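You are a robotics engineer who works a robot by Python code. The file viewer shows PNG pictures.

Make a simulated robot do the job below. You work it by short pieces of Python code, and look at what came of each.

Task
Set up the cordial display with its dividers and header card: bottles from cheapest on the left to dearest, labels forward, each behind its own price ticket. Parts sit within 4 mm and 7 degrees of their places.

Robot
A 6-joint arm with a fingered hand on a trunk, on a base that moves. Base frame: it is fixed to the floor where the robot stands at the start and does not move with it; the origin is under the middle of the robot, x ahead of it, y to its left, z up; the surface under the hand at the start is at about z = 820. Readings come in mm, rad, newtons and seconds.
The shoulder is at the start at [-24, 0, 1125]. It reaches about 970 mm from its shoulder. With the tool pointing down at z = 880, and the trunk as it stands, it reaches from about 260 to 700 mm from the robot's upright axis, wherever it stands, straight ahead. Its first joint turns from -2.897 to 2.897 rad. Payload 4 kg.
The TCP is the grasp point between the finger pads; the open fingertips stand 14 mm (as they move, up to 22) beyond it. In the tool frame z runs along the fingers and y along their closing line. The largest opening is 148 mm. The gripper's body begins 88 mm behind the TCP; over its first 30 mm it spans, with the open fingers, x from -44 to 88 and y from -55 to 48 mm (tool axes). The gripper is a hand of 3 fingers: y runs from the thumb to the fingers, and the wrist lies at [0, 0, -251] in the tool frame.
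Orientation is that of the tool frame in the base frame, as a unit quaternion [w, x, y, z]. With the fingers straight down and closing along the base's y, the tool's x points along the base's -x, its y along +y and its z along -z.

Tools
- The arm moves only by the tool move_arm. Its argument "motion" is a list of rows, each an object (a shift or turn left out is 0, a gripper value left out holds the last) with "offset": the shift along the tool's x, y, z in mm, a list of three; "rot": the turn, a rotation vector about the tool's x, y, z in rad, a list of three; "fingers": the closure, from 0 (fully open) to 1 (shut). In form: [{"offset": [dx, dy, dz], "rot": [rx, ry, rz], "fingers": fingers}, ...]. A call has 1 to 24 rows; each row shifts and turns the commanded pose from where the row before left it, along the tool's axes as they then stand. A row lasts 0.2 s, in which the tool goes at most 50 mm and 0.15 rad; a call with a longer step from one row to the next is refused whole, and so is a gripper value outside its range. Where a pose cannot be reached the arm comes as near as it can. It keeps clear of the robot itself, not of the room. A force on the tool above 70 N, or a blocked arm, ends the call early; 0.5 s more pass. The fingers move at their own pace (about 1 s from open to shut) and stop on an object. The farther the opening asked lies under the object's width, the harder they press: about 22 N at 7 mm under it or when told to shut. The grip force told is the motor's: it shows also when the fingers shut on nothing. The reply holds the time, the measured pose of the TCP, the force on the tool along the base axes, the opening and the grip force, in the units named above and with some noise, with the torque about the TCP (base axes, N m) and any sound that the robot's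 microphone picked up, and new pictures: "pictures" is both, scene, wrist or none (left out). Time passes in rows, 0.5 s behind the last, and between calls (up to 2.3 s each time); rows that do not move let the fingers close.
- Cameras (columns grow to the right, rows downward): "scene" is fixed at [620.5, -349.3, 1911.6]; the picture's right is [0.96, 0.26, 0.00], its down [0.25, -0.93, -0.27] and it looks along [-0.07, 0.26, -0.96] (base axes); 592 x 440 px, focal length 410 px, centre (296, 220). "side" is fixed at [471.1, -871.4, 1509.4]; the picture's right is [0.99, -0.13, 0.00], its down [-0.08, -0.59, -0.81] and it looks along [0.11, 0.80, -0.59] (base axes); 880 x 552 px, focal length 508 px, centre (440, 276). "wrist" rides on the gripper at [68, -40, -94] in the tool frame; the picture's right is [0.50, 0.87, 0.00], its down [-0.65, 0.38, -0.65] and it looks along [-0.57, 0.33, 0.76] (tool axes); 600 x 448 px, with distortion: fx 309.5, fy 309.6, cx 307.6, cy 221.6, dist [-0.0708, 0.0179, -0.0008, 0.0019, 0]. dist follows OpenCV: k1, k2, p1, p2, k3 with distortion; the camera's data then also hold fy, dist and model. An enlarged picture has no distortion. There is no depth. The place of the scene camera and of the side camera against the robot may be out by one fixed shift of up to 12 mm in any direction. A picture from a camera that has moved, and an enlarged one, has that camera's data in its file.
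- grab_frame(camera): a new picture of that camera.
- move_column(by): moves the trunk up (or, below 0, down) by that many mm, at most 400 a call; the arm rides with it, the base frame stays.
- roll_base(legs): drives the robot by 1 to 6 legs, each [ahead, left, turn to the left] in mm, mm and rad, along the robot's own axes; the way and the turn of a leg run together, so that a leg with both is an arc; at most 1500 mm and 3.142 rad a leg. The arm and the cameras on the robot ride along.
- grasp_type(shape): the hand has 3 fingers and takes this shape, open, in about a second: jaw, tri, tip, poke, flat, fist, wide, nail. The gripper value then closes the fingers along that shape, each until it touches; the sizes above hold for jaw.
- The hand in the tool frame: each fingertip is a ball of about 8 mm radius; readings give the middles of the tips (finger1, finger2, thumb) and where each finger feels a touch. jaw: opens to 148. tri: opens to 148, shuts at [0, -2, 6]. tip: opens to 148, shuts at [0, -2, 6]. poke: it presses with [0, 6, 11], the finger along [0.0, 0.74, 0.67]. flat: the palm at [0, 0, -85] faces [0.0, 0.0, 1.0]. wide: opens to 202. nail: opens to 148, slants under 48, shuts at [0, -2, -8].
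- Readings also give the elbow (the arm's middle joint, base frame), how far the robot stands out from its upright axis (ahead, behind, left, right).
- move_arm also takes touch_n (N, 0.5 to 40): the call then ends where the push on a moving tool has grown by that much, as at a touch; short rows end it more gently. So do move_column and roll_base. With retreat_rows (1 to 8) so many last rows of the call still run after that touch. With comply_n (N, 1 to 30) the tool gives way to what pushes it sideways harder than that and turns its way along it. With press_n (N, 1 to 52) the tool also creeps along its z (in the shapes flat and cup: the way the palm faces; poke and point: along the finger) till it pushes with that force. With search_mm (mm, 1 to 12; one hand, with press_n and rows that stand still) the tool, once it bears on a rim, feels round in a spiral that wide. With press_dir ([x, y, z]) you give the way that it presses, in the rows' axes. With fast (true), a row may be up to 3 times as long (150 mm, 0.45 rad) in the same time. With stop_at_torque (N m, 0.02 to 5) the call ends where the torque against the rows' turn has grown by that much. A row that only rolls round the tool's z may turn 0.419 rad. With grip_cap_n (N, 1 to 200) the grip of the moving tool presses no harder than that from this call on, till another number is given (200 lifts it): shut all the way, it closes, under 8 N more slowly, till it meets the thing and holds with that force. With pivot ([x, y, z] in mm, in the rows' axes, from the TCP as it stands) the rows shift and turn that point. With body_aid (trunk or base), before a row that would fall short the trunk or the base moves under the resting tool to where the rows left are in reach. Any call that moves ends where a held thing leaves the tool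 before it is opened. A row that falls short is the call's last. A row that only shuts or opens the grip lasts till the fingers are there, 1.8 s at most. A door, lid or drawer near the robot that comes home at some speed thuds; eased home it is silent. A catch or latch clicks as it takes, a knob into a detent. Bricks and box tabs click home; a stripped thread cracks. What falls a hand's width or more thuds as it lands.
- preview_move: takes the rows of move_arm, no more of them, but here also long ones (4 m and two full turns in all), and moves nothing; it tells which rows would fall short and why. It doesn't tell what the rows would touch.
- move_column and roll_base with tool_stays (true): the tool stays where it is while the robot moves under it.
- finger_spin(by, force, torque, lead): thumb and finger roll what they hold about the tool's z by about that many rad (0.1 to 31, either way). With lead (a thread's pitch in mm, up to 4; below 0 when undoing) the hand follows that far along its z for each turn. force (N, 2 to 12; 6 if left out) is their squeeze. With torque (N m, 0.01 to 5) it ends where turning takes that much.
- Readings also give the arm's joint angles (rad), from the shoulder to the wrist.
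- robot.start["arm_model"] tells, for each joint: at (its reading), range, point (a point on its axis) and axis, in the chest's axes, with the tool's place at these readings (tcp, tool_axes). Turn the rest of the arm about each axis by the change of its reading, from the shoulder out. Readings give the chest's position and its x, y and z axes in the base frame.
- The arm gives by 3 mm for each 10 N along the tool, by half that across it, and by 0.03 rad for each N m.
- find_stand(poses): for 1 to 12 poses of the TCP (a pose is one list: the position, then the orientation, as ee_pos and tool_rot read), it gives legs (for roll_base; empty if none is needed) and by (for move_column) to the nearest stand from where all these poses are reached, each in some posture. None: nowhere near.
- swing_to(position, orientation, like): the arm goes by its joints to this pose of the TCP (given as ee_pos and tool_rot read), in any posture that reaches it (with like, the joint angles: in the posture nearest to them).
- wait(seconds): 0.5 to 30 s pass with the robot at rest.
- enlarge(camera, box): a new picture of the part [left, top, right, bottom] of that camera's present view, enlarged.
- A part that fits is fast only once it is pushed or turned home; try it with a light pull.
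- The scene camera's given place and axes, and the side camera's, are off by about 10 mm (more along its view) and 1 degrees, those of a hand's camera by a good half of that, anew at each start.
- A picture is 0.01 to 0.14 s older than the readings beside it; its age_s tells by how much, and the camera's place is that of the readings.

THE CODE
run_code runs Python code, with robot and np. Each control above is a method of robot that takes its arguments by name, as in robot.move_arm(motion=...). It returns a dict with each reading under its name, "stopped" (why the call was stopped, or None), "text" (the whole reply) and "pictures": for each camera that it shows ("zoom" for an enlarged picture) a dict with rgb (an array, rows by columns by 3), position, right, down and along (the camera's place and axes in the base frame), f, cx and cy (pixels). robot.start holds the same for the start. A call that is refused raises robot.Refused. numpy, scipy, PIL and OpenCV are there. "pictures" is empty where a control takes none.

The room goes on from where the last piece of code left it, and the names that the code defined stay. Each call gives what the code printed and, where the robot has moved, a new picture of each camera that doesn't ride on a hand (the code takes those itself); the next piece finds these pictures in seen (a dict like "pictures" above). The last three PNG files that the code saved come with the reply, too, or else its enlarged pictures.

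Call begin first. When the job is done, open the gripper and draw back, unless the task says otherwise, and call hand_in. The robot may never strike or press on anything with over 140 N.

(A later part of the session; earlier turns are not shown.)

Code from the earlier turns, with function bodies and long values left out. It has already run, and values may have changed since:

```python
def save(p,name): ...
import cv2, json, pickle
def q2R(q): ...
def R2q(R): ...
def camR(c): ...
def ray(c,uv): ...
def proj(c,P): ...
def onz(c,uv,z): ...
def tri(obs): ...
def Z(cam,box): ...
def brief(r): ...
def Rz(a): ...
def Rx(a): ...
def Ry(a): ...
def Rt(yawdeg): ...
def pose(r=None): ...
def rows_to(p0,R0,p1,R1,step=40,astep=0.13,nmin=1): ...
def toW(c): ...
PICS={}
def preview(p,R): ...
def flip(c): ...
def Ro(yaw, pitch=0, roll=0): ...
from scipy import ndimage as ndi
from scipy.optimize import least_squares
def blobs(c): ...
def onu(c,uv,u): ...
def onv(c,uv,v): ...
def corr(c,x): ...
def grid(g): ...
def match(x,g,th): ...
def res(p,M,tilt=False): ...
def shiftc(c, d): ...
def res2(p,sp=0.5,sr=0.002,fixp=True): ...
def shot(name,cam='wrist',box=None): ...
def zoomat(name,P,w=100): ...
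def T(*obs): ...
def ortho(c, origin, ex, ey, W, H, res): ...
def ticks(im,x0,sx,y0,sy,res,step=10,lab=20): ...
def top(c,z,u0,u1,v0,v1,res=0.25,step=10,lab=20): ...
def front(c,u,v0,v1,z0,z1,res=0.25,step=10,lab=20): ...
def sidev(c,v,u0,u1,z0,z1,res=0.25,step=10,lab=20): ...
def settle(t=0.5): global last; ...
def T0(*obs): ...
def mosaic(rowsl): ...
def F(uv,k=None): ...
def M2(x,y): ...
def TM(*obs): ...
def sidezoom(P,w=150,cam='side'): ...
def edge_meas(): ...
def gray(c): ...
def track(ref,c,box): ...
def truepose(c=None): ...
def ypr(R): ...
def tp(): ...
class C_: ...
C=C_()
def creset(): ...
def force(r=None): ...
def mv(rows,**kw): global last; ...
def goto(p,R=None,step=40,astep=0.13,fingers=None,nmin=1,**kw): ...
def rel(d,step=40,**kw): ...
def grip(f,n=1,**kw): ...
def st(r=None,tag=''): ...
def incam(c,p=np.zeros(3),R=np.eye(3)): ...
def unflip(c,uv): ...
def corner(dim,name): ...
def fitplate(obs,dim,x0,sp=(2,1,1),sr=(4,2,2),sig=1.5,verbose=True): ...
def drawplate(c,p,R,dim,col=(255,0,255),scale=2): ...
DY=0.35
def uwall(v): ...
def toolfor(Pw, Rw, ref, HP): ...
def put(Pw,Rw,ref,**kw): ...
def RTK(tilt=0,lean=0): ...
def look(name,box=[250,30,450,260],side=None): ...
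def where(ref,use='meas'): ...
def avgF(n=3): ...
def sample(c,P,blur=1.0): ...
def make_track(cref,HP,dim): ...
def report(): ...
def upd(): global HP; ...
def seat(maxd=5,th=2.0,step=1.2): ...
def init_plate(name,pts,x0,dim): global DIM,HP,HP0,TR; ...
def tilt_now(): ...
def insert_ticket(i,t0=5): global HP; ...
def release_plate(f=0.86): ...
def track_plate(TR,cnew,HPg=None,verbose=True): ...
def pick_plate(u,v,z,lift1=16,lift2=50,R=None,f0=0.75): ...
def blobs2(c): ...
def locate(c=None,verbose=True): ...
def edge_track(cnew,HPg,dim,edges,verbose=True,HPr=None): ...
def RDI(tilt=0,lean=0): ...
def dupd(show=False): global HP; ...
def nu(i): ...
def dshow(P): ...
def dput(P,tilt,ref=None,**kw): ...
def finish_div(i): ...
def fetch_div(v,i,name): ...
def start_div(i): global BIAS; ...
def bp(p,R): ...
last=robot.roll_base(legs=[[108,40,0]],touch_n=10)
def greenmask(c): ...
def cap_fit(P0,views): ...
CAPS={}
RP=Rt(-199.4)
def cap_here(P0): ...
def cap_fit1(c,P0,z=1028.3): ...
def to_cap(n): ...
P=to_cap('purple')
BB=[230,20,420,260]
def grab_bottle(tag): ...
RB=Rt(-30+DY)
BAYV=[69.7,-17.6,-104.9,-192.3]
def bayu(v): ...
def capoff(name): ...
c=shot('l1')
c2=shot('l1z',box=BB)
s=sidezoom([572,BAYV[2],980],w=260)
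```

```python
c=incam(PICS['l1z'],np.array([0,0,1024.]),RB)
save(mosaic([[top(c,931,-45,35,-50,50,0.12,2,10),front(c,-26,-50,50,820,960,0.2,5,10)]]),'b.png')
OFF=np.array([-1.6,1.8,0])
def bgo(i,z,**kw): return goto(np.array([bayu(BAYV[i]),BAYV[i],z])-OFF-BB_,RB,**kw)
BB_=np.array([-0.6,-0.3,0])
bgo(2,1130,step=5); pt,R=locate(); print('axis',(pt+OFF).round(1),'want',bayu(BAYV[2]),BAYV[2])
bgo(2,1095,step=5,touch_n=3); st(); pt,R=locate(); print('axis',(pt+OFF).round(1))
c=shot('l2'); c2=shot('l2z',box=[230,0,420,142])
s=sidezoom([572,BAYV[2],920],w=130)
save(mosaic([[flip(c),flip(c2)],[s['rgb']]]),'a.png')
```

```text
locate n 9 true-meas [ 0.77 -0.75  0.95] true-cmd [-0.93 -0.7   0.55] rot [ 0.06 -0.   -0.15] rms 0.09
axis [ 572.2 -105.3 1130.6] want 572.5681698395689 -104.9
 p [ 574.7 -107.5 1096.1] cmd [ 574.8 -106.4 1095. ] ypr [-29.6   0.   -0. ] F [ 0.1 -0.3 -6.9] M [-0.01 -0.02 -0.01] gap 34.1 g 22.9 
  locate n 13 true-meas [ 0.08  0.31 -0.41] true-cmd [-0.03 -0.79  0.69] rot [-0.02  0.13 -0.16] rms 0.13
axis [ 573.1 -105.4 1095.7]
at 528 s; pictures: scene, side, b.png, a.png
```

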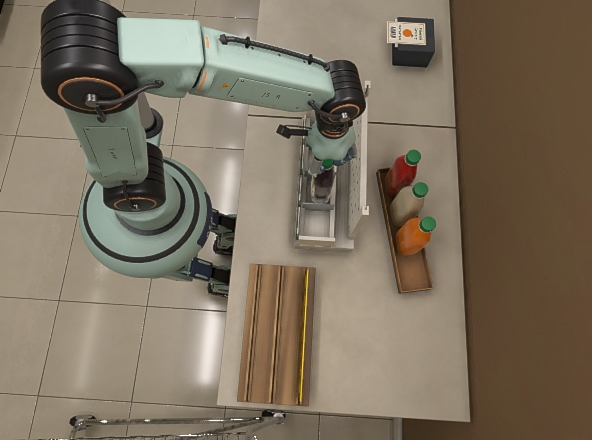

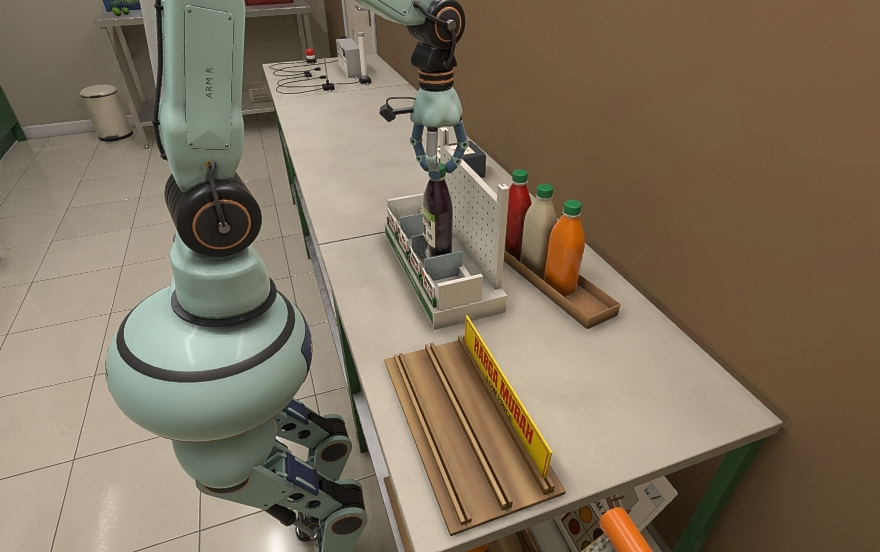

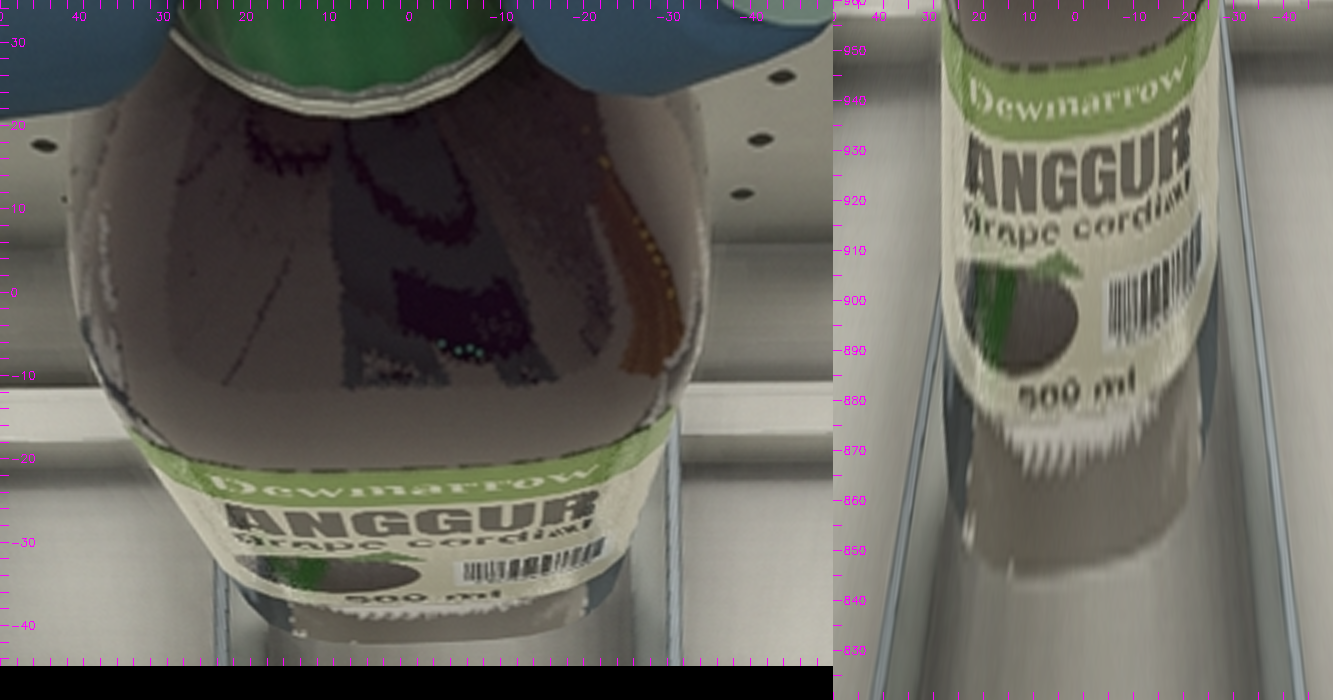

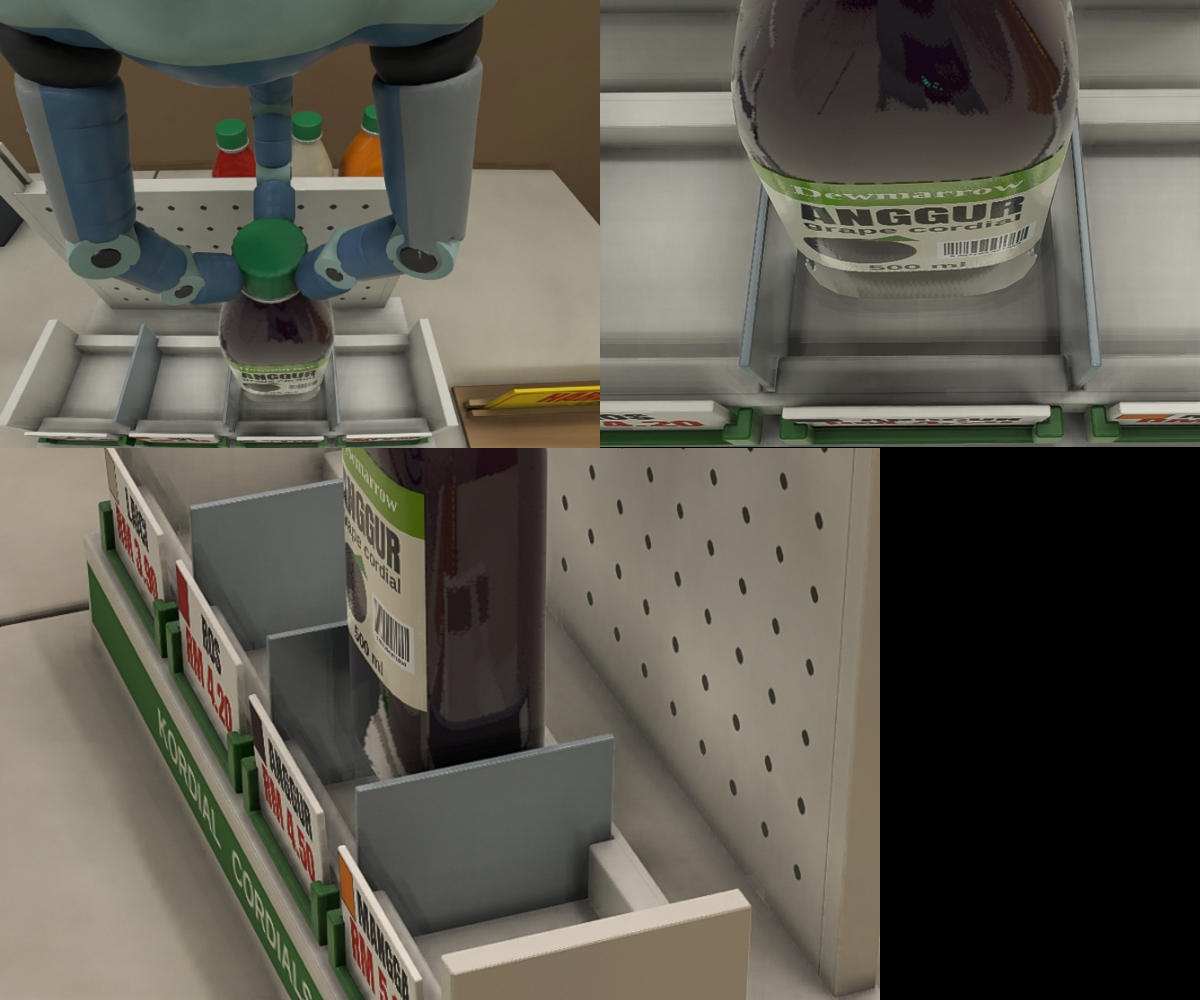

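```python
RB0=RB.copy()
def set_down(i,dyaw):
    global RB,BB_
    RB=Rz(np.radians(dyaw))@RB0
    want=np.array([bayu(BAYV[i]),BAYV[i]])
    for z in [1085,1075,1069]:
        bgo(i,z,step=3,touch_n=3)
        if last['stopped']: return False
        pt,R=locate(); e=(pt+OFF)[:2]-want; print('  z',z,'err',e.round(1)); BB_[:2]+=0.4*e
    for k in range(12):
        bgo(i,1067.6-1.4*k); Fn=avgF(); print('  down',pose()[0].round(1),Fn)
        if Fn[2]>-1.5: break
    else: return False
    pt,R=locate(); print('  final err',((pt+OFF)[:2]-want).round(1),pt[2].round(1))
    return True
ok=set_down(2,-1.7); print(ok)
c=shot('l2'); c2=shot('l2z',box=[230,0,420,142])
s=sidezoom([572,BAYV[2],920],w=130)
save(mosaic([[flip(c),flip(c2)],[s['rgb']]]),'a.png')
```

```text
locate n 14 true-meas [-0.74 -0.54 -0.57] true-cmd [-0.1  -0.58  0.43] rot [-0.04  0.15  0.13] rms 0.12
  z 1085 err [ 0.5 -0.3]
  locate n 15 true-meas [ 0.31 -0.72 -0.36] true-cmd [-0.79 -0.35  0.74] rot [-0.09  0.07  0.1 ] rms 0.11
  z 1075 err [-0.4  0.1]
  locate n 18 true-meas [-0.48  0.46  0.78] true-cmd [-0.71 -0.09  0.18] rot [-0.14  0.22  0.06] rms 0.14
  z 1069 err [-0.2  0.3]
  down [ 574.5 -106.7 1068.9] [-0.2 -0.2 -6.6]
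  down [ 575.  -106.1 1066.3] [ 0.2 -0.2 -6.3]
  down [ 575.1 -106.1 1065.6] [-0.1 -0.  -5.3]
  down [ 575.2 -106.3 1065.9] [-0.1  1.  -0.8]
  locate n 17 true-meas [-1.27  0.35 -0.24] true-cmd [-0.83  0.48  2.26] rot [-0.08  0.1   0.1 ] rms 0.12
  final err [-0.2  0.7] 1065.7
True
at 537 s; pictures: scene, side, a.png
```

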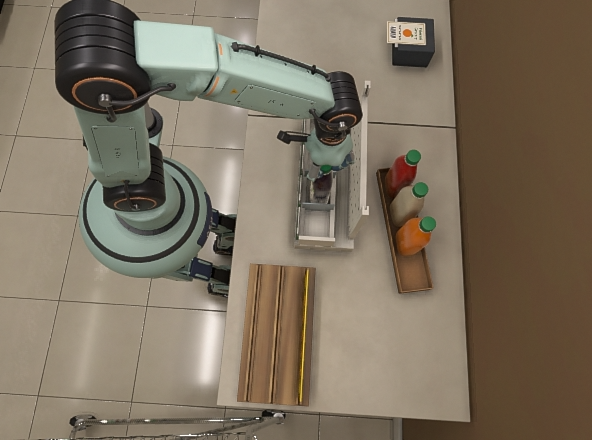

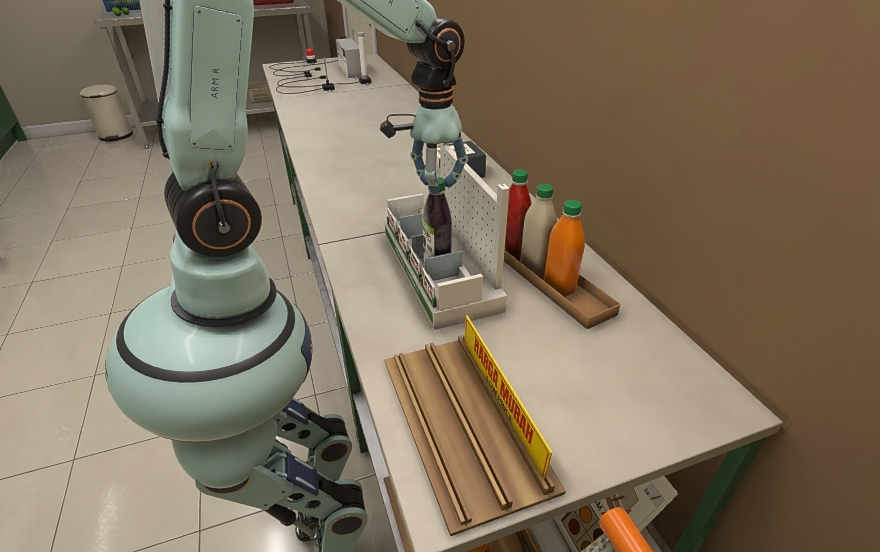

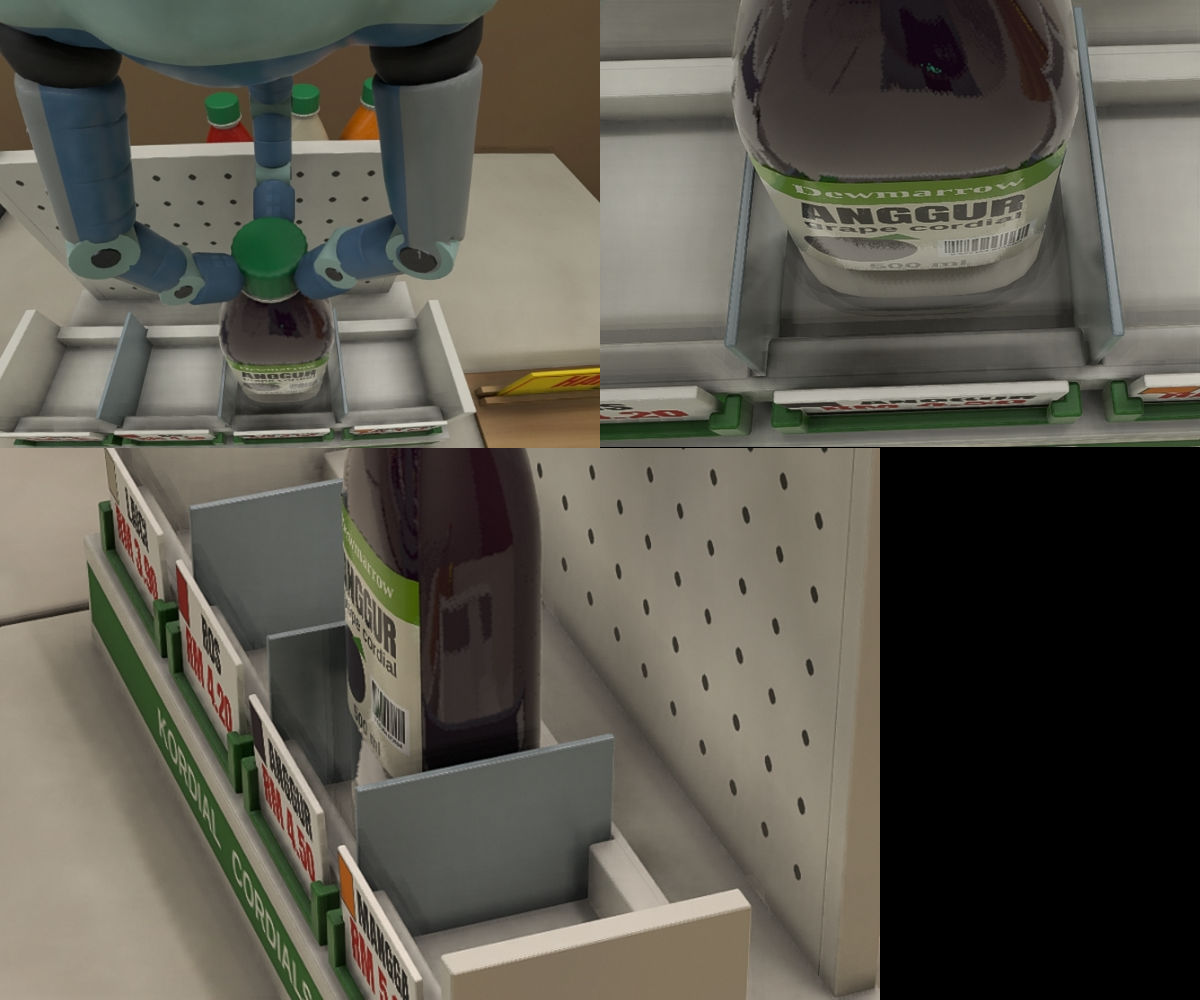

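```python
def let_go(i):
    mv([{"fingers":f} for f in [0.82,0.79,0.77,0.75,0.72,0.68]]+[{}]*2); st(tag='open')
    rel([0,0,14],step=4,touch_n=4); rel([0,0,26],step=8); settle()
    c=shot('_c'); pt,R=locate(c); e,q=cap_fit1(incam(c,pt,R),np.array([bayu(BAYV[i]),BAYV[i]]),z=1070); print('cap after',(e-[bayu(BAYV[i]),BAYV[i]]).round(1),q)
    rel([0,0,55],step=20); return c
def fetch_bottle(n,i):
    global OFF,RB,P
    goto([600,-300,1165],Rt(-100),fingers=0.55); goto([720,-280,1150],RP)
    P=to_cap(n)
    if last['stopped']: return False
    grab_bottle(n)
    if not(-8<force()[2]<-5): return False
    RB=RB0; e,q=capoff(n+'pre'); OFF=np.r_[e,0]; print('OFF',OFF,q)
    return True
def carry(i):
    if C.p[1]>-250: goto([800,-270,1110],RP,step=15)
    goto([780,-330,1130],RP,step=15); goto([700,-345,1160],RP,step=20); goto([620,-345,1160],Rt(-115),step=20,astep=0.1); goto([540,-330,1160],RB0,step=20,astep=0.1); st()
    if i<3:
        goto([475,-290,1160],RB0,step=20); goto([475,BAYV[i],1160],RB0,step=20)
    else: goto([560,BAYV[i]-30,1160],RB0,step=15)
    bgo(i,1145,step=10); settle(1); st()
    c=shot('l1'); c2=shot('l1z',box=BB); pt,R=locate(c); print('axis err',((pt+OFF)[:2]-[bayu(BAYV[i]),BAYV[i]]).round(1))
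    cz=incam(shot('l1y',box=[250,20,400,132]),np.array([0,0,1024.]),RB0)
    s=sidezoom([572,BAYV[i],980],w=260)
    save(mosaic([[flip(c),top(cz,943,-45,25,-50,50,0.14,2,10)],[s['rgb']]]),'a.png')
c_after=let_go(2)
save(flip(c_after),'b.png')
if fetch_bottle('orange',3): carry(3)
```

```text
open p [ 575.3 -106.2 1066.2] cmd [ 574.8 -106.4 1063.4] ypr [-31.4   0.   -0. ] F [-0.1  0.  -1.1] M [ 0.01 -0.03 -0.01] gap 47.9 g 0.0 
  locate n 24 true-meas [-0.14 -0.49  0.85] true-cmd [-1.7  -0.47  0.22] rot [-0.07  0.13  0.05] rms 0.1
cap after [0.3 1.1] 0.38
cap [ 816.1 -214. ] 0.74
cap [ 815.  -213.5] 1.92
 p [ 815.8 -214.3 1023.8] cmd [ 815.7 -213.8 1024. ] ypr [160.6   0.   -0. ] F [-0.2  0.1  0. ] M [-0.    0.03 -0.02] gap 66.6 g 0.0 
cap (array([ 817.271, -213.275]), np.float64(0.47))
shut p [ 815.  -214.8 1022.1] cmd [ 815.7 -213.8 1024. ] ypr [160.6   0.   -0. ] F [-0.  -0.3 -0. ] M [-0.01 -0.01  0.  ] gap 34.8 g 22.2 
[[18.0, 10.4, 3.7], [-17.4, 10.2, 4.4], [0.3, -22.0, 3.5]] ['touch: [[13.9, 6.9, 3.7], [-14.6, 6.7, 4.3], [-0.1, -17.8, 4.3]]']
[-0.  -0.1 -6.4]
[ 0.2  0.1 -6.4]
 p [ 816.2 -214.3 1073.6] cmd [ 815.7 -213.8 1074. ] ypr [160.6   0.   -0. ] F [ 0.2  0.1 -6.4] M [-0.04  0.04 -0.02] gap 34.7 g 21.8 
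OFF [-1.786  0.041  0.   ] 0.66
 p [ 539.4 -329.9 1158.9] cmd [ 540. -330. 1160.] ypr [-29.6   0.   -0. ] F [ 0.1  0.2 -6.2] M [ 0.02 -0.    0.01] gap 34.0 g 21.9 
 p [ 576.2 -190.3 1145. ] cmd [ 575.5 -192.1 1145. ] ypr [-29.6   0.   -0. ] F [ 0.1  0.1 -6.2] M [-0.02 -0.03  0.01] gap 33.9 g 21.7 
  locate n 18 true-meas [-0.39  0.02 -1.98] true-cmd [ 0.29  1.79 -1.98] rot [0.16 0.28 0.2 ] rms 0.17
axis err [0.9 2.1]
at 579 s; pictures: scene, side, b.png, a.png
```

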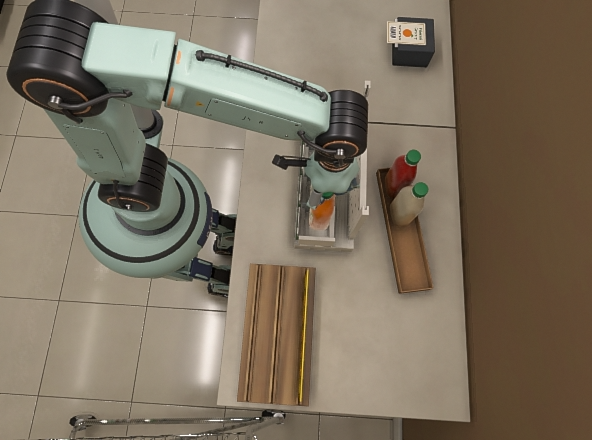

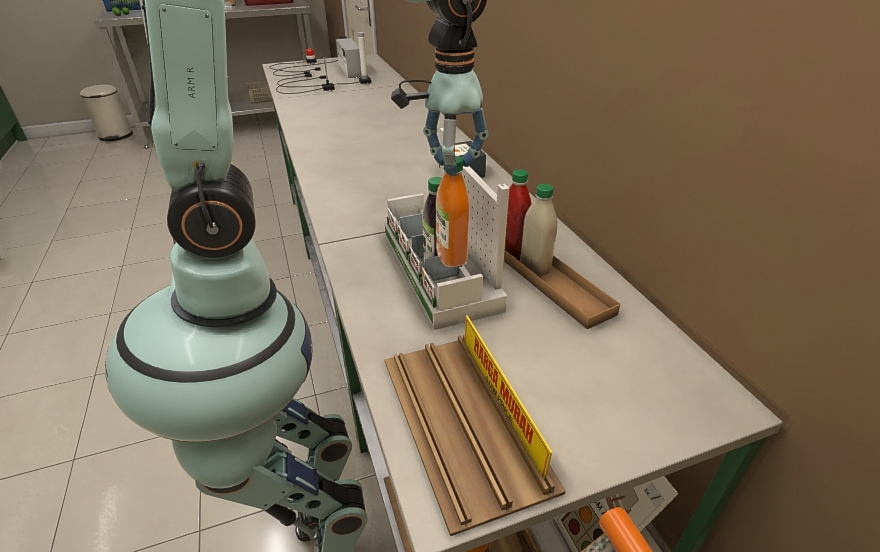

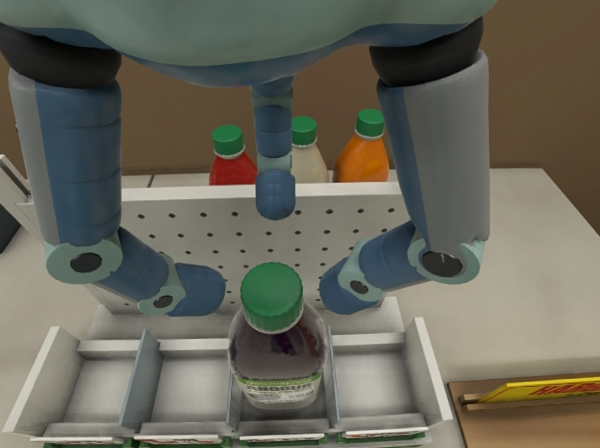

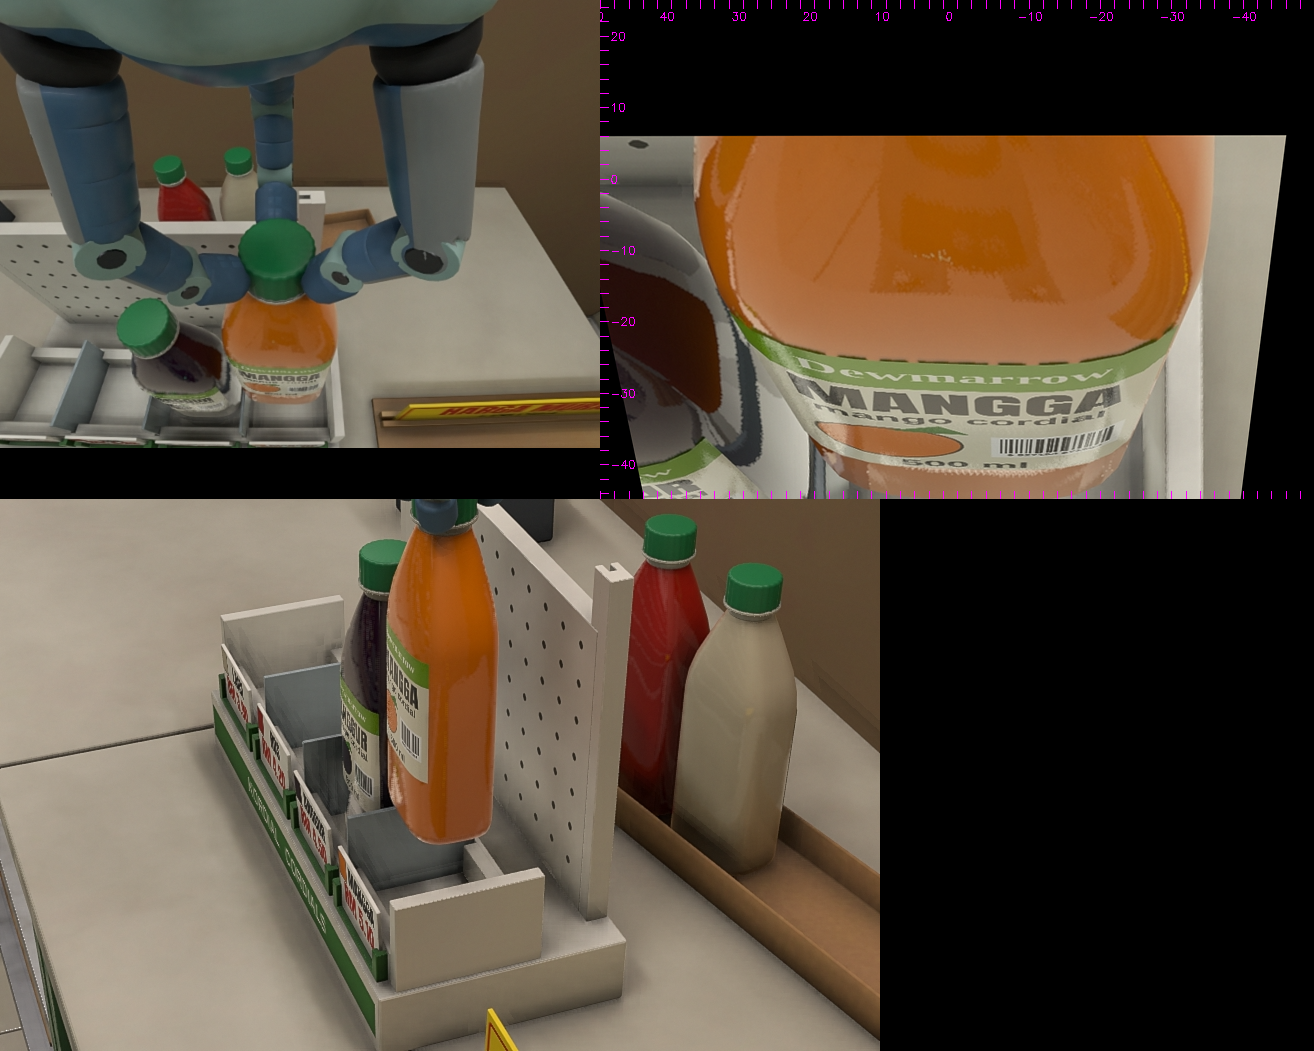

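```python
RB=Rz(np.radians(1.7))@RB0
BB_[:2]+=[0.5,1.0]
bgo(3,1130,step=5); pt,R=locate(); e=(pt+OFF)[:2]-[bayu(BAYV[3]),BAYV[3]]; print(e); BB_[:2]+=0.5*e
bgo(3,1095,step=4,touch_n=3); st()
ok=(not last['stopped']) and set_down(3,1.7); print(ok)
if ok:
    c_after=let_go(3); save(flip(c_after),'b.png')
    BB_[:2]=[-0.7,-0.3]
    if fetch_bottle('cream',0): carry(0)
```

```text
locate n 16 true-meas [-0.07  0.54 -0.7 ] true-cmd [ 0.11  1.48 -1.3 ] rot [0.15 0.37 0.11] rms 0.13
[0.228 0.745]
 p [ 574.4 -194.4 1095.1] cmd [ 574.9 -193.4 1095. ] ypr [-28.   0.  -0.] F [ 0.2 -0.6 -6.5] M [ 0.    0.01 -0.03] gap 34.1 g 21.8 
  locate n 19 true-meas [0.08 0.42 0.55] true-cmd [-0.25  0.74 -0.95] rot [0.11 0.29 0.11] rms 0.13
  z 1085 err [-0.2 -0.4]
  locate n 21 true-meas [ 0.74  1.03 -0.22] true-cmd [ 0.28  0.6  -0.62] rot [0.08 0.3  0.08] rms 0.14
  z 1075 err [ 0.4 -0.4]
  locate n 19 true-meas [-0.85  0.44  0.31] true-cmd [-0.11  1.37 -0.49] rot [0.08 0.33 0.08] rms 0.13
  z 1069 err [-0.2  0.6]
  down [ 575.1 -192.8 1067. ] [-0.3  0.1 -6.5]
  down [ 574.6 -193.  1065.5] [ 0.  -0.1 -6.5]
  down [ 574.5 -192.9 1065. ] [-0.4  0.3 -4.4]
  down [ 574.4 -192.8 1064.8] [ 0.   0.7 -0.9]
  locate n 20 true-meas [-0.02  1.08  0.21] true-cmd [-0.5   1.67  1.61] rot [0.08 0.31 0.1 ] rms 0.13
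  final err [-0.5  0.6] 1065.0
True
open p [ 574.6 -192.7 1065.1] cmd [ 574.9 -193.4 1063.4] ypr [-28.   0.  -0.] F [-0.2  0.4 -1.4] M [0.01 0.02 0.  ] gap 46.8 g 0.1 
  locate n 22 true-meas [-0.    0.82  0.31] true-cmd [-1.5   0.79  0.67] rot [0.02 0.24 0.03] rms 0.12
cap after [-1.5  0.5] 0.45
cap [ 801.4 -131.9] 0.4
cap [ 802.  -131.2] 0.69
 p [ 802.5 -132.1 1022.7] cmd [ 801.3 -131.9 1023.8] ypr [160.6  -0.   -0. ] F [-0.1  0.1  0.4] M [-0.03 -0.    0.01] gap 65.8 g 0.0 
cap (array([ 801.227, -130.085]), np.float64(0.37))
shut p [ 802.4 -132.3 1022.7] cmd [ 801.3 -131.9 1023.8] ypr [160.6  -0.   -0. ] F [-0.3 -0.4 -0. ] M [0.   0.01 0.03] gap 37.7 g 21.9 
[[17.8, 10.7, 3.1], [-18.6, 10.0, 2.9], [-0.1, -21.7, 3.2]] ['touch: [[13.8, 5.8, 2.7], [-14.1, 8.2, 3.1], [-0.2, -16.9, 3.0]]']
[ 0.1  0.  -6.3]
[-0.1  0.3 -6.8]
 p [ 801.7 -130.2 1072. ] cmd [ 801.3 -131.9 1073.8] ypr [160.6  -0.   -0. ] F [-0.1  0.3 -6.8] M [-0.01 -0.05 -0.01] gap 37.7 g 21.7 
OFF [0.496 0.682 0.   ] 1.21
 p [ 540.2 -328.3 1159.2] cmd [ 540. -330. 1160.] ypr [-29.6   0.   -0. ] F [-0.   0.3 -6.9] M [0.04 0.   0.05] gap 37.9 g 22.2 
 p [ 570.7   71.5 1144.9] cmd [ 571.7   69.3 1145. ] ypr [-29.6   0.   -0. ] F [ 0.1 -0.  -6.2] M [ 0.    0.   -0.02] gap 37.0 g 22.0 
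  locate n 34 true-meas [ 1.48 -1.46 -0.74] true-cmd [ 0.48  0.7  -0.84] rot [-0.22  0.05 -0.24] rms 0.09
axis err [1.2 1. ]
at 638 s; pictures: scene, side, b.png, a.png
```

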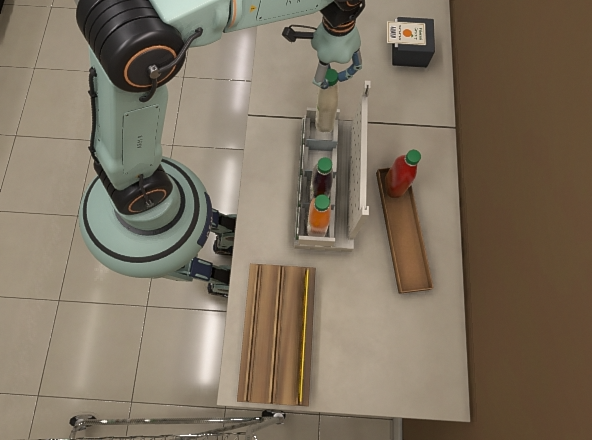

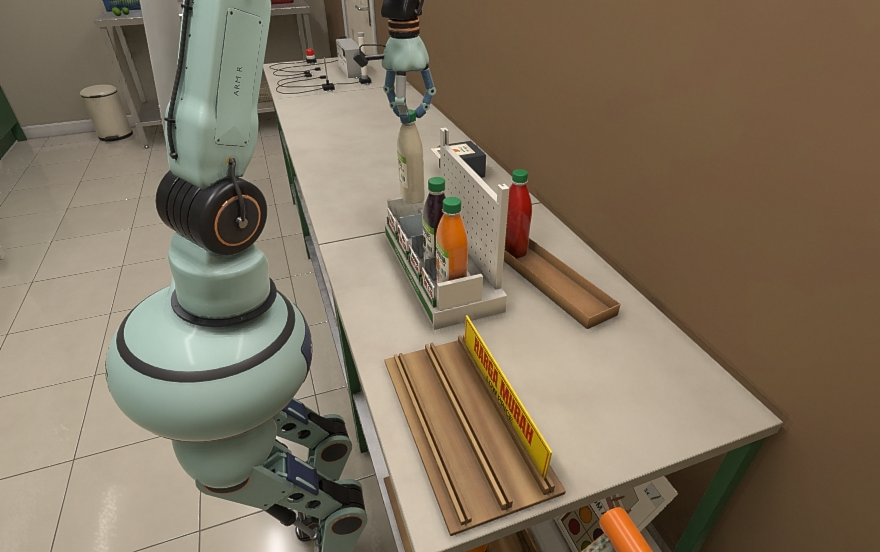

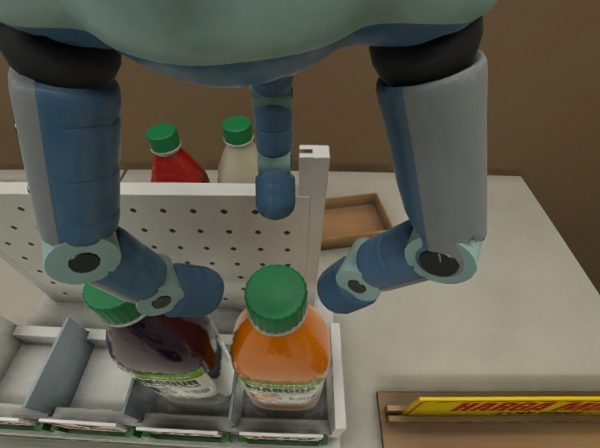

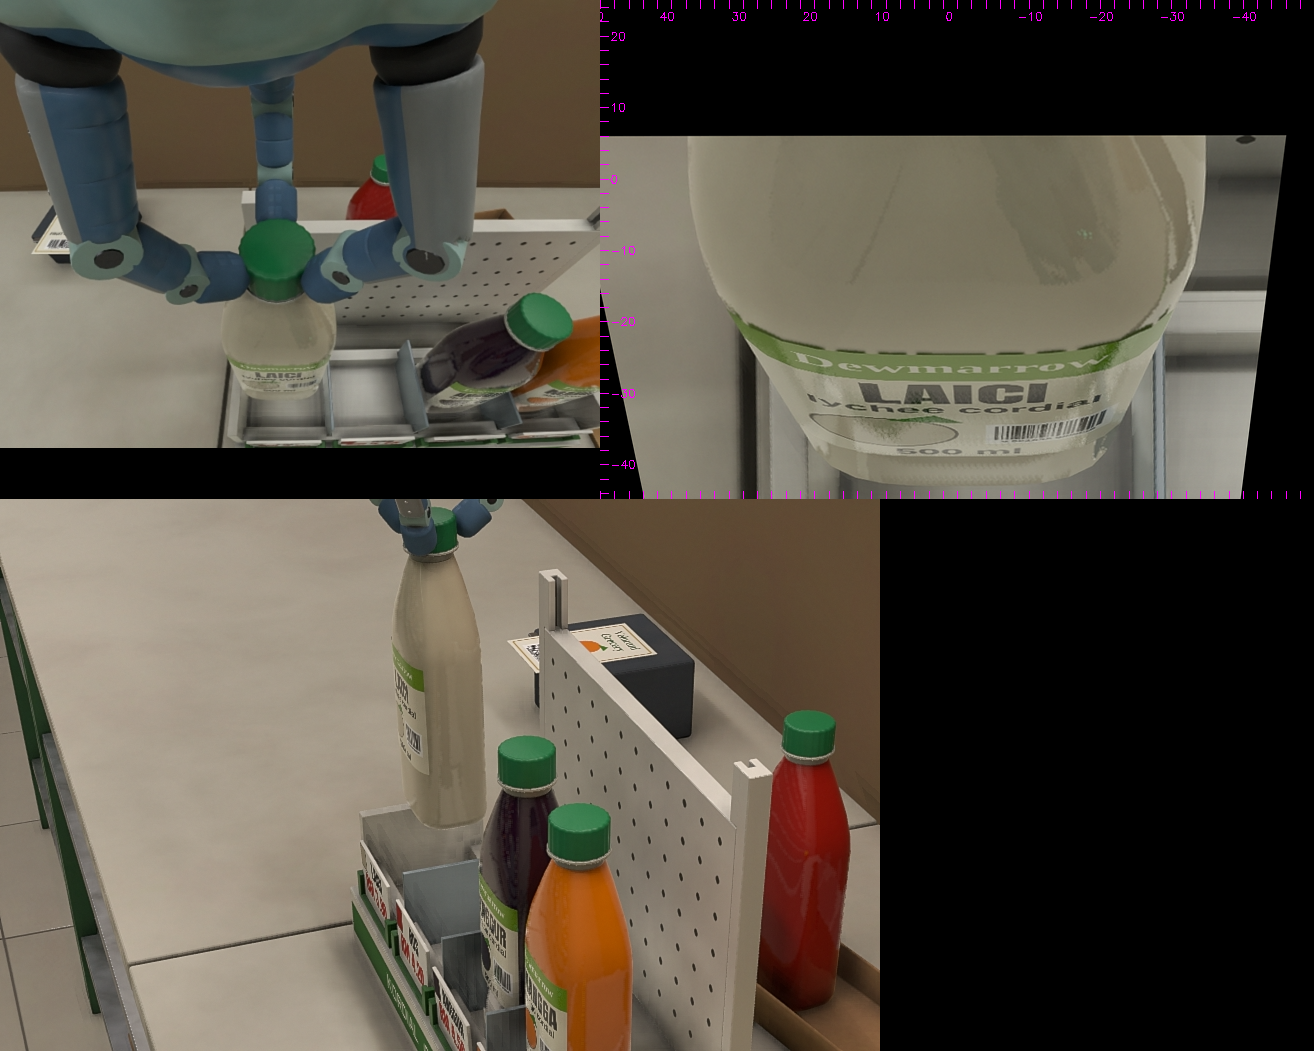

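```python
OFF=np.array([-0.5,0.5,0]); BB_[:2]=[0,0.2]
RB=Rz(np.radians(0.3))@RB0
bgo(0,1130,step=5); pt,R=locate(); e=(pt+OFF)[:2]-[bayu(BAYV[0]),BAYV[0]]; print(e); BB_[:2]+=0.5*e
bgo(0,1095,step=4,touch_n=3); st()
ok=(not last['stopped']) and set_down(0,0.3); print(ok)
if ok:
    c_after=let_go(0); save(flip(c_after),'b.png')
    BB_[:2]=[-0.5,-0.3]
    goto([560,-100,1165],RB0)
    if fetch_bottle('red',1): carry(1)
```

```text
locate n 31 true-meas [-0.06 -1.87  0.04] true-cmd [ 0.57  1.92 -0.26] rot [-0.31  0.18 -0.12] rms 0.74
[0.569 1.721]
 p [ 573.2   71.6 1095.1] cmd [ 571.7   68.1 1095. ] ypr [-29.4   0.   -0. ] F [-0.9  0.9 -6.7] M [0.02 0.02 0.03] gap 37.5 g 22.2 
  locate n 35 true-meas [ 0.38 -0.73  0.17] true-cmd [ 0.55  1.42 -1.03] rot [-0.29  0.16 -0.14] rms 0.25
  z 1085 err [0.3 0.4]
  locate n 29 true-meas [-0.07 -0.29 -0.52] true-cmd [ 0.48  2.36 -0.42] rot [-0.25  0.12 -0.12] rms 0.11
  z 1075 err [0.1 1.2]
  locate n 31 true-meas [-0.21 -0.77  0.15] true-cmd [ 0.35  1.74 -0.65] rot [-0.27  0.16 -0.11] rms 0.11
  z 1069 err [-0.1  0.1]
  down [ 571.4   69.2 1066.8] [-0.   0.3 -6.3]
  down [ 571.6   71.1 1066. ] [ 0.3  0.5 -4.1]
  down [ 571.8   71.3 1065.9] [ 0.5  0.5 -3.2]
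  down [ 572.8   70.4 1065.7] [ 0.5  0.9 -0.4]
  locate n 32 true-meas [ 0.2  -0.94  0.29] true-cmd [1.42 1.96 2.59] rot [-0.21  0.13 -0.11] rms 0.11
  final err [1.  0.3] 1066.0
True
open p [ 573.    70.6 1066. ] cmd [ 571.6   67.5 1063.4] ypr [-29.4   0.   -0. ] F [ 0.4  0.3 -1.8] M [ 0.    0.02 -0.04] gap 46.5 g 0.1 
  locate n 33 true-meas [-0.94 -0.38  0.16] true-cmd [ 0.37  0.76 -0.4 ] rot [-0.22  0.13 -0.1 ] rms 0.1
cap after [1.  1.2] 0.61
cap [785.4 -51.2] 0.79
cap [784.8 -50.4] 1.02
 p [ 784.7  -49.6 1023. ] cmd [ 785.2  -50.4 1023.9] ypr [160.6   0.   -0. ] F [-0.5  0.3  0.7] M [0.   0.02 0.  ] gap 66.7 g 0.2 
cap (array([787.544, -49.501]), np.float64(0.19))
shut p [ 784.6  -49.1 1022.3] cmd [ 785.2  -50.4 1023.9] ypr [160.6   0.   -0. ] F [-0.1 -0.1  0. ] M [ 0.03  0.01 -0.06] gap 33.8 g 22.0 
[[17.4, 10.8, 4.1], [-18.1, 10.2, 3.8], [0.4, -21.7, 3.7]] ['touch: [[14.1, 7.2, 3.8], [-14.4, 8.2, 3.6], [-0.5, -16.8, 4.0]]']
[-0.1  0.1 -6.5]
[-0.  -0.1 -6. ]
 p [ 784.8  -49.1 1074.1] cmd [ 785.2  -50.4 1073.9] ypr [160.6   0.   -0. ] F [-0.  -0.1 -6. ] M [-0.01  0.02 -0.02] gap 33.9 g 21.3 
OFF [-1.     0.786  0.   ] 1.64
 p [ 539.  -330.9 1158.9] cmd [ 540. -330. 1160.] ypr [-29.6   0.   -0. ] F [ 0.4  0.1 -6.5] M [0.04 0.04 0.01] gap 33.7 g 21.8 
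 p [ 575.9  -19.  1144.4] cmd [ 573.5  -18.1 1145. ] ypr [-29.6   0.   -0. ] F [ 0.   0.1 -6.2] M [ 0.    0.   -0.01] gap 33.3 g 22.1 
  locate n 12 true-meas [-2.31  0.43  0.36] true-cmd [ 0.06 -0.46 -0.24] rot [-0.02  0.06  0.02] rms 0.1
axis err [ 0.6 -0.2]
at 700 s; pictures: scene, side, b.png, a.png
```

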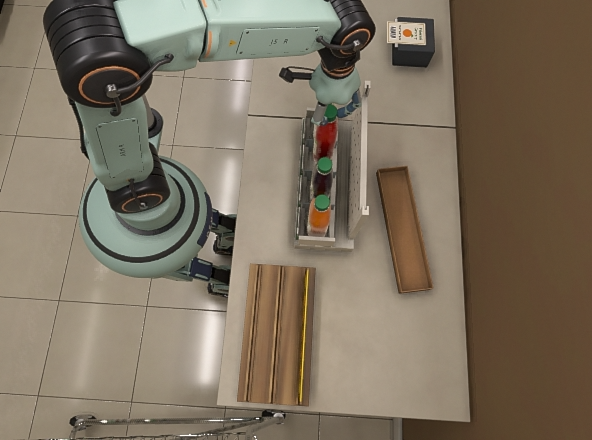

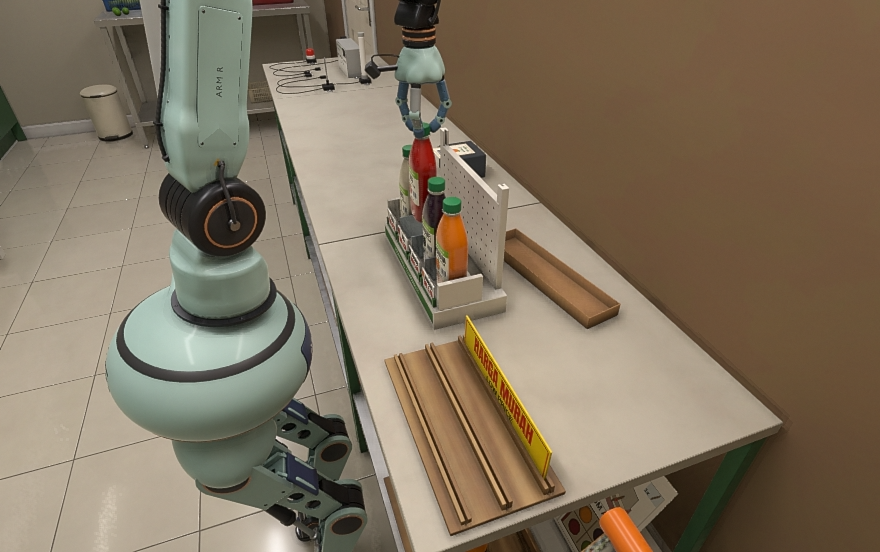

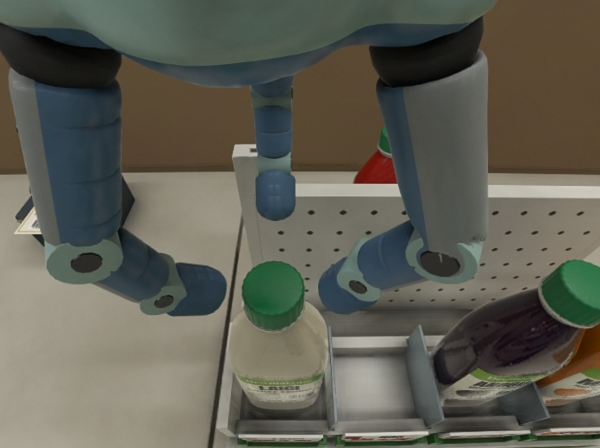

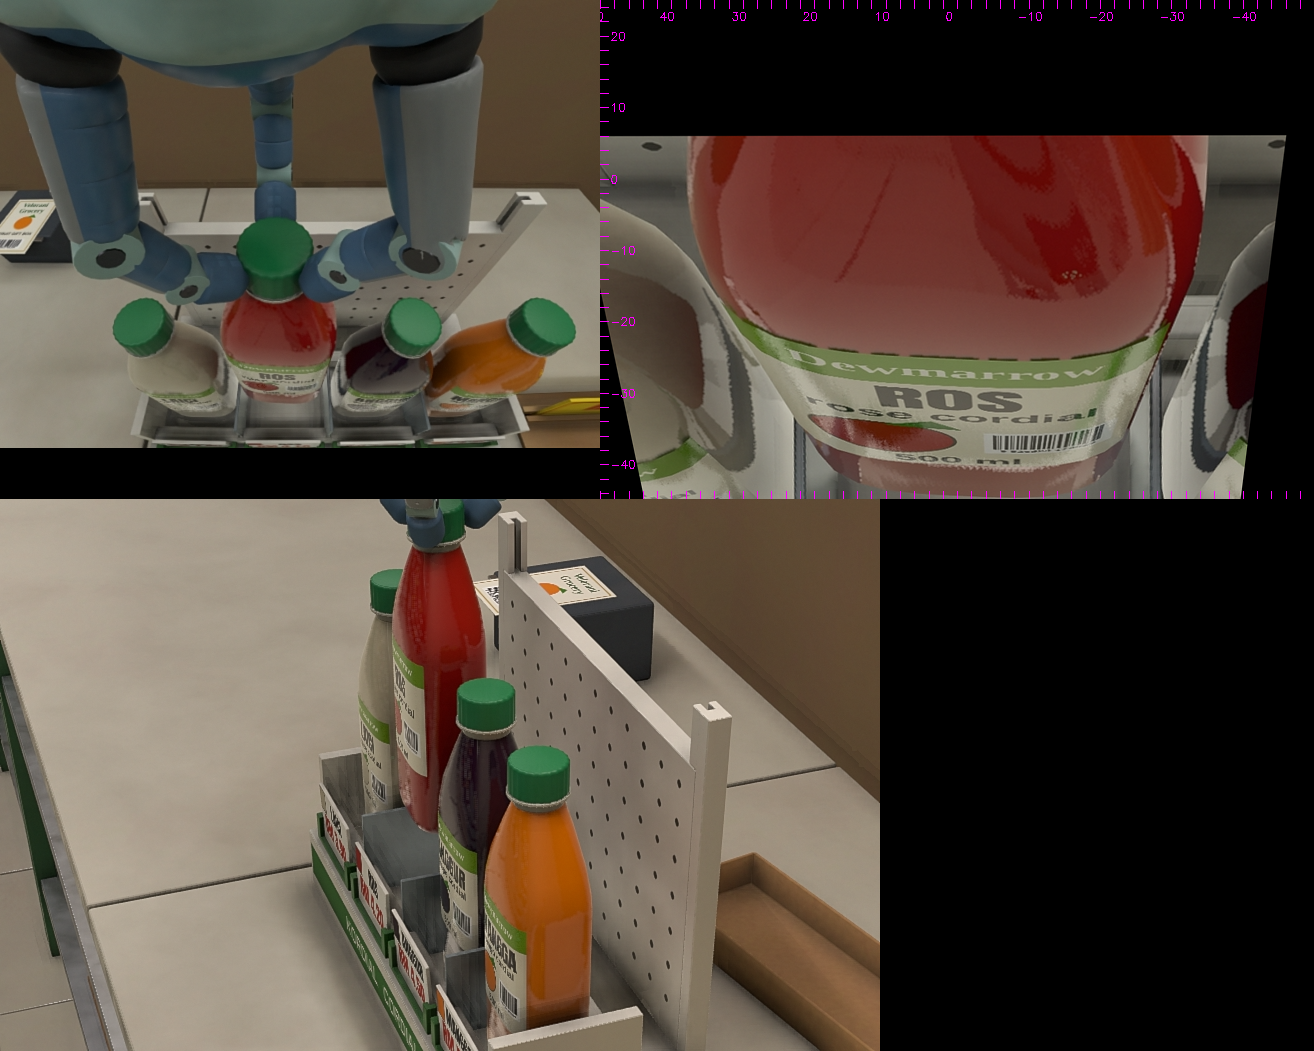

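```python
OFF=np.array([-1.2,0.6,0]); BB_[:2]=[-0.2,-0.3]
RB=Rz(np.radians(2.6))@RB0
bgo(1,1130,step=5); pt,R=locate(); e=(pt+OFF)[:2]-[bayu(BAYV[1]),BAYV[1]]; print(e); BB_[:2]+=0.4*e
bgo(1,1095,step=4,touch_n=3); st()
ok=(not last['stopped']) and set_down(1,2.6); print(ok)
if ok:
    c_after=let_go(1)
    goto([500,-61,1165],RB0); goto([455,-61,1120],Ro(-30,-15),fingers=0.0); settle(1)
    c=shot('f1'); cz=shot('f1z',box=[150,60,490,314]); s=sidezoom([572,-60,970],w=240)
    save(mosaic([[flip(c),flip(cz)],[s['rgb'],flip(c_after)]]),'a.png'); print(last['text'])
```

```text
locate n 14 true-meas [-0.66  0.46 -0.04] true-cmd [-0.25 -1.19 -0.34] rot [-0.09  0.14  0.03] rms 0.1
[-0.055 -0.89 ]
 p [ 571.7  -17.9 1094.5] cmd [ 573.5  -17.5 1095. ] ypr [-27.   0.  -0.] F [ 0.1  0.2 -6.5] M [ 0.01 -0.   -0.01] gap 33.8 g 22.4 
  locate n 19 true-meas [-0.82 -2.18  0.27] true-cmd [-1.04 -1.29  0.47] rot [-0.11  0.12  0.  ] rms 0.11
  z 1085 err [-0.8 -0.6]
  locate n 21 true-meas [-0.    0.02  1.15] true-cmd [-0.61 -1.99 -0.35] rot [-0.1   0.16  0.02] rms 0.12
  z 1075 err [-0.1 -1.1]
  locate n 22 true-meas [0.13 0.77 0.76] true-cmd [-0.89 -1.08  0.26] rot [-0.08  0.09  0.01] rms 0.36
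  z 1069 err [-0.3  0.3]
  down [ 574.9  -16.8 1066.8] [-0.1  0.  -6.3]
  down [ 573.6  -18.  1065.8] [-0.2 -0.2 -6.2]
  down [ 573.7  -18.  1064.3] [ 0.6  0.6 -4.1]
  down [ 573.8  -17.7 1064. ] [ 0.1  0.5 -1. ]
  locate n 24 true-meas [-0.91 -0.47  1.3 ] true-cmd [-1.02 -1.21  1.9 ] rot [-0.08  0.09 -0.  ] rms 0.21
  final err [-0.3  0. ] 1065.3
True
open p [ 574.   -17.5 1064.3] cmd [ 573.9  -17.  1063.4] ypr [-27.   0.  -0.] F [ 0.1  0.5 -1.1] M [-0.04  0.01 -0.02] gap 46.5 g 0.2 
  locate n 25 true-meas [ 0.81 -0.48  0.74] true-cmd [-0.42 -0.15 -0.27] rot [-0.08  0.09 -0.02] rms 0.42
cap after [0.1 0. ] 0.4
clock: 721.6
ee_pos: [457.7, 35.5, 1119.5]
tool_rot: [0.122, 0.154, 0.979, 0.046]
force: [0.0, 0.2, -0.4]
mean force: [-0.26, -0.08, -0.2]
moment: [0.0, -0.04, -0.02]
finger_gap: 148.1
grasp_force: 0.0
shape: jaw
fingertips: [[70.8, 41.0, 6.0], [-71.1, 41.7, 6.0], [-0.4, -82.2, 5.7]]
joint angles: [-0.637, -0.424, 0.0, 2.382, -0.298, 0.881, -0.262]
elbow: [186.1, -223.5, 1492.6]
trunk travel left (down, up): [-274.0, 42.0]
robot x, y, heading: [244.8, -142.8, 0.206]
stands out: [338.0, 278.0, 360.0, 260.0]
chest position: [188.8, -151.2, 1129.8]
chest axes: [[0.9704, 0.2018, -0.1329], [-0.2037, 0.979, 0.0], [0.1301, 0.0271, 0.9911]]
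at 722 s; pictures: scene, side, a.png
```

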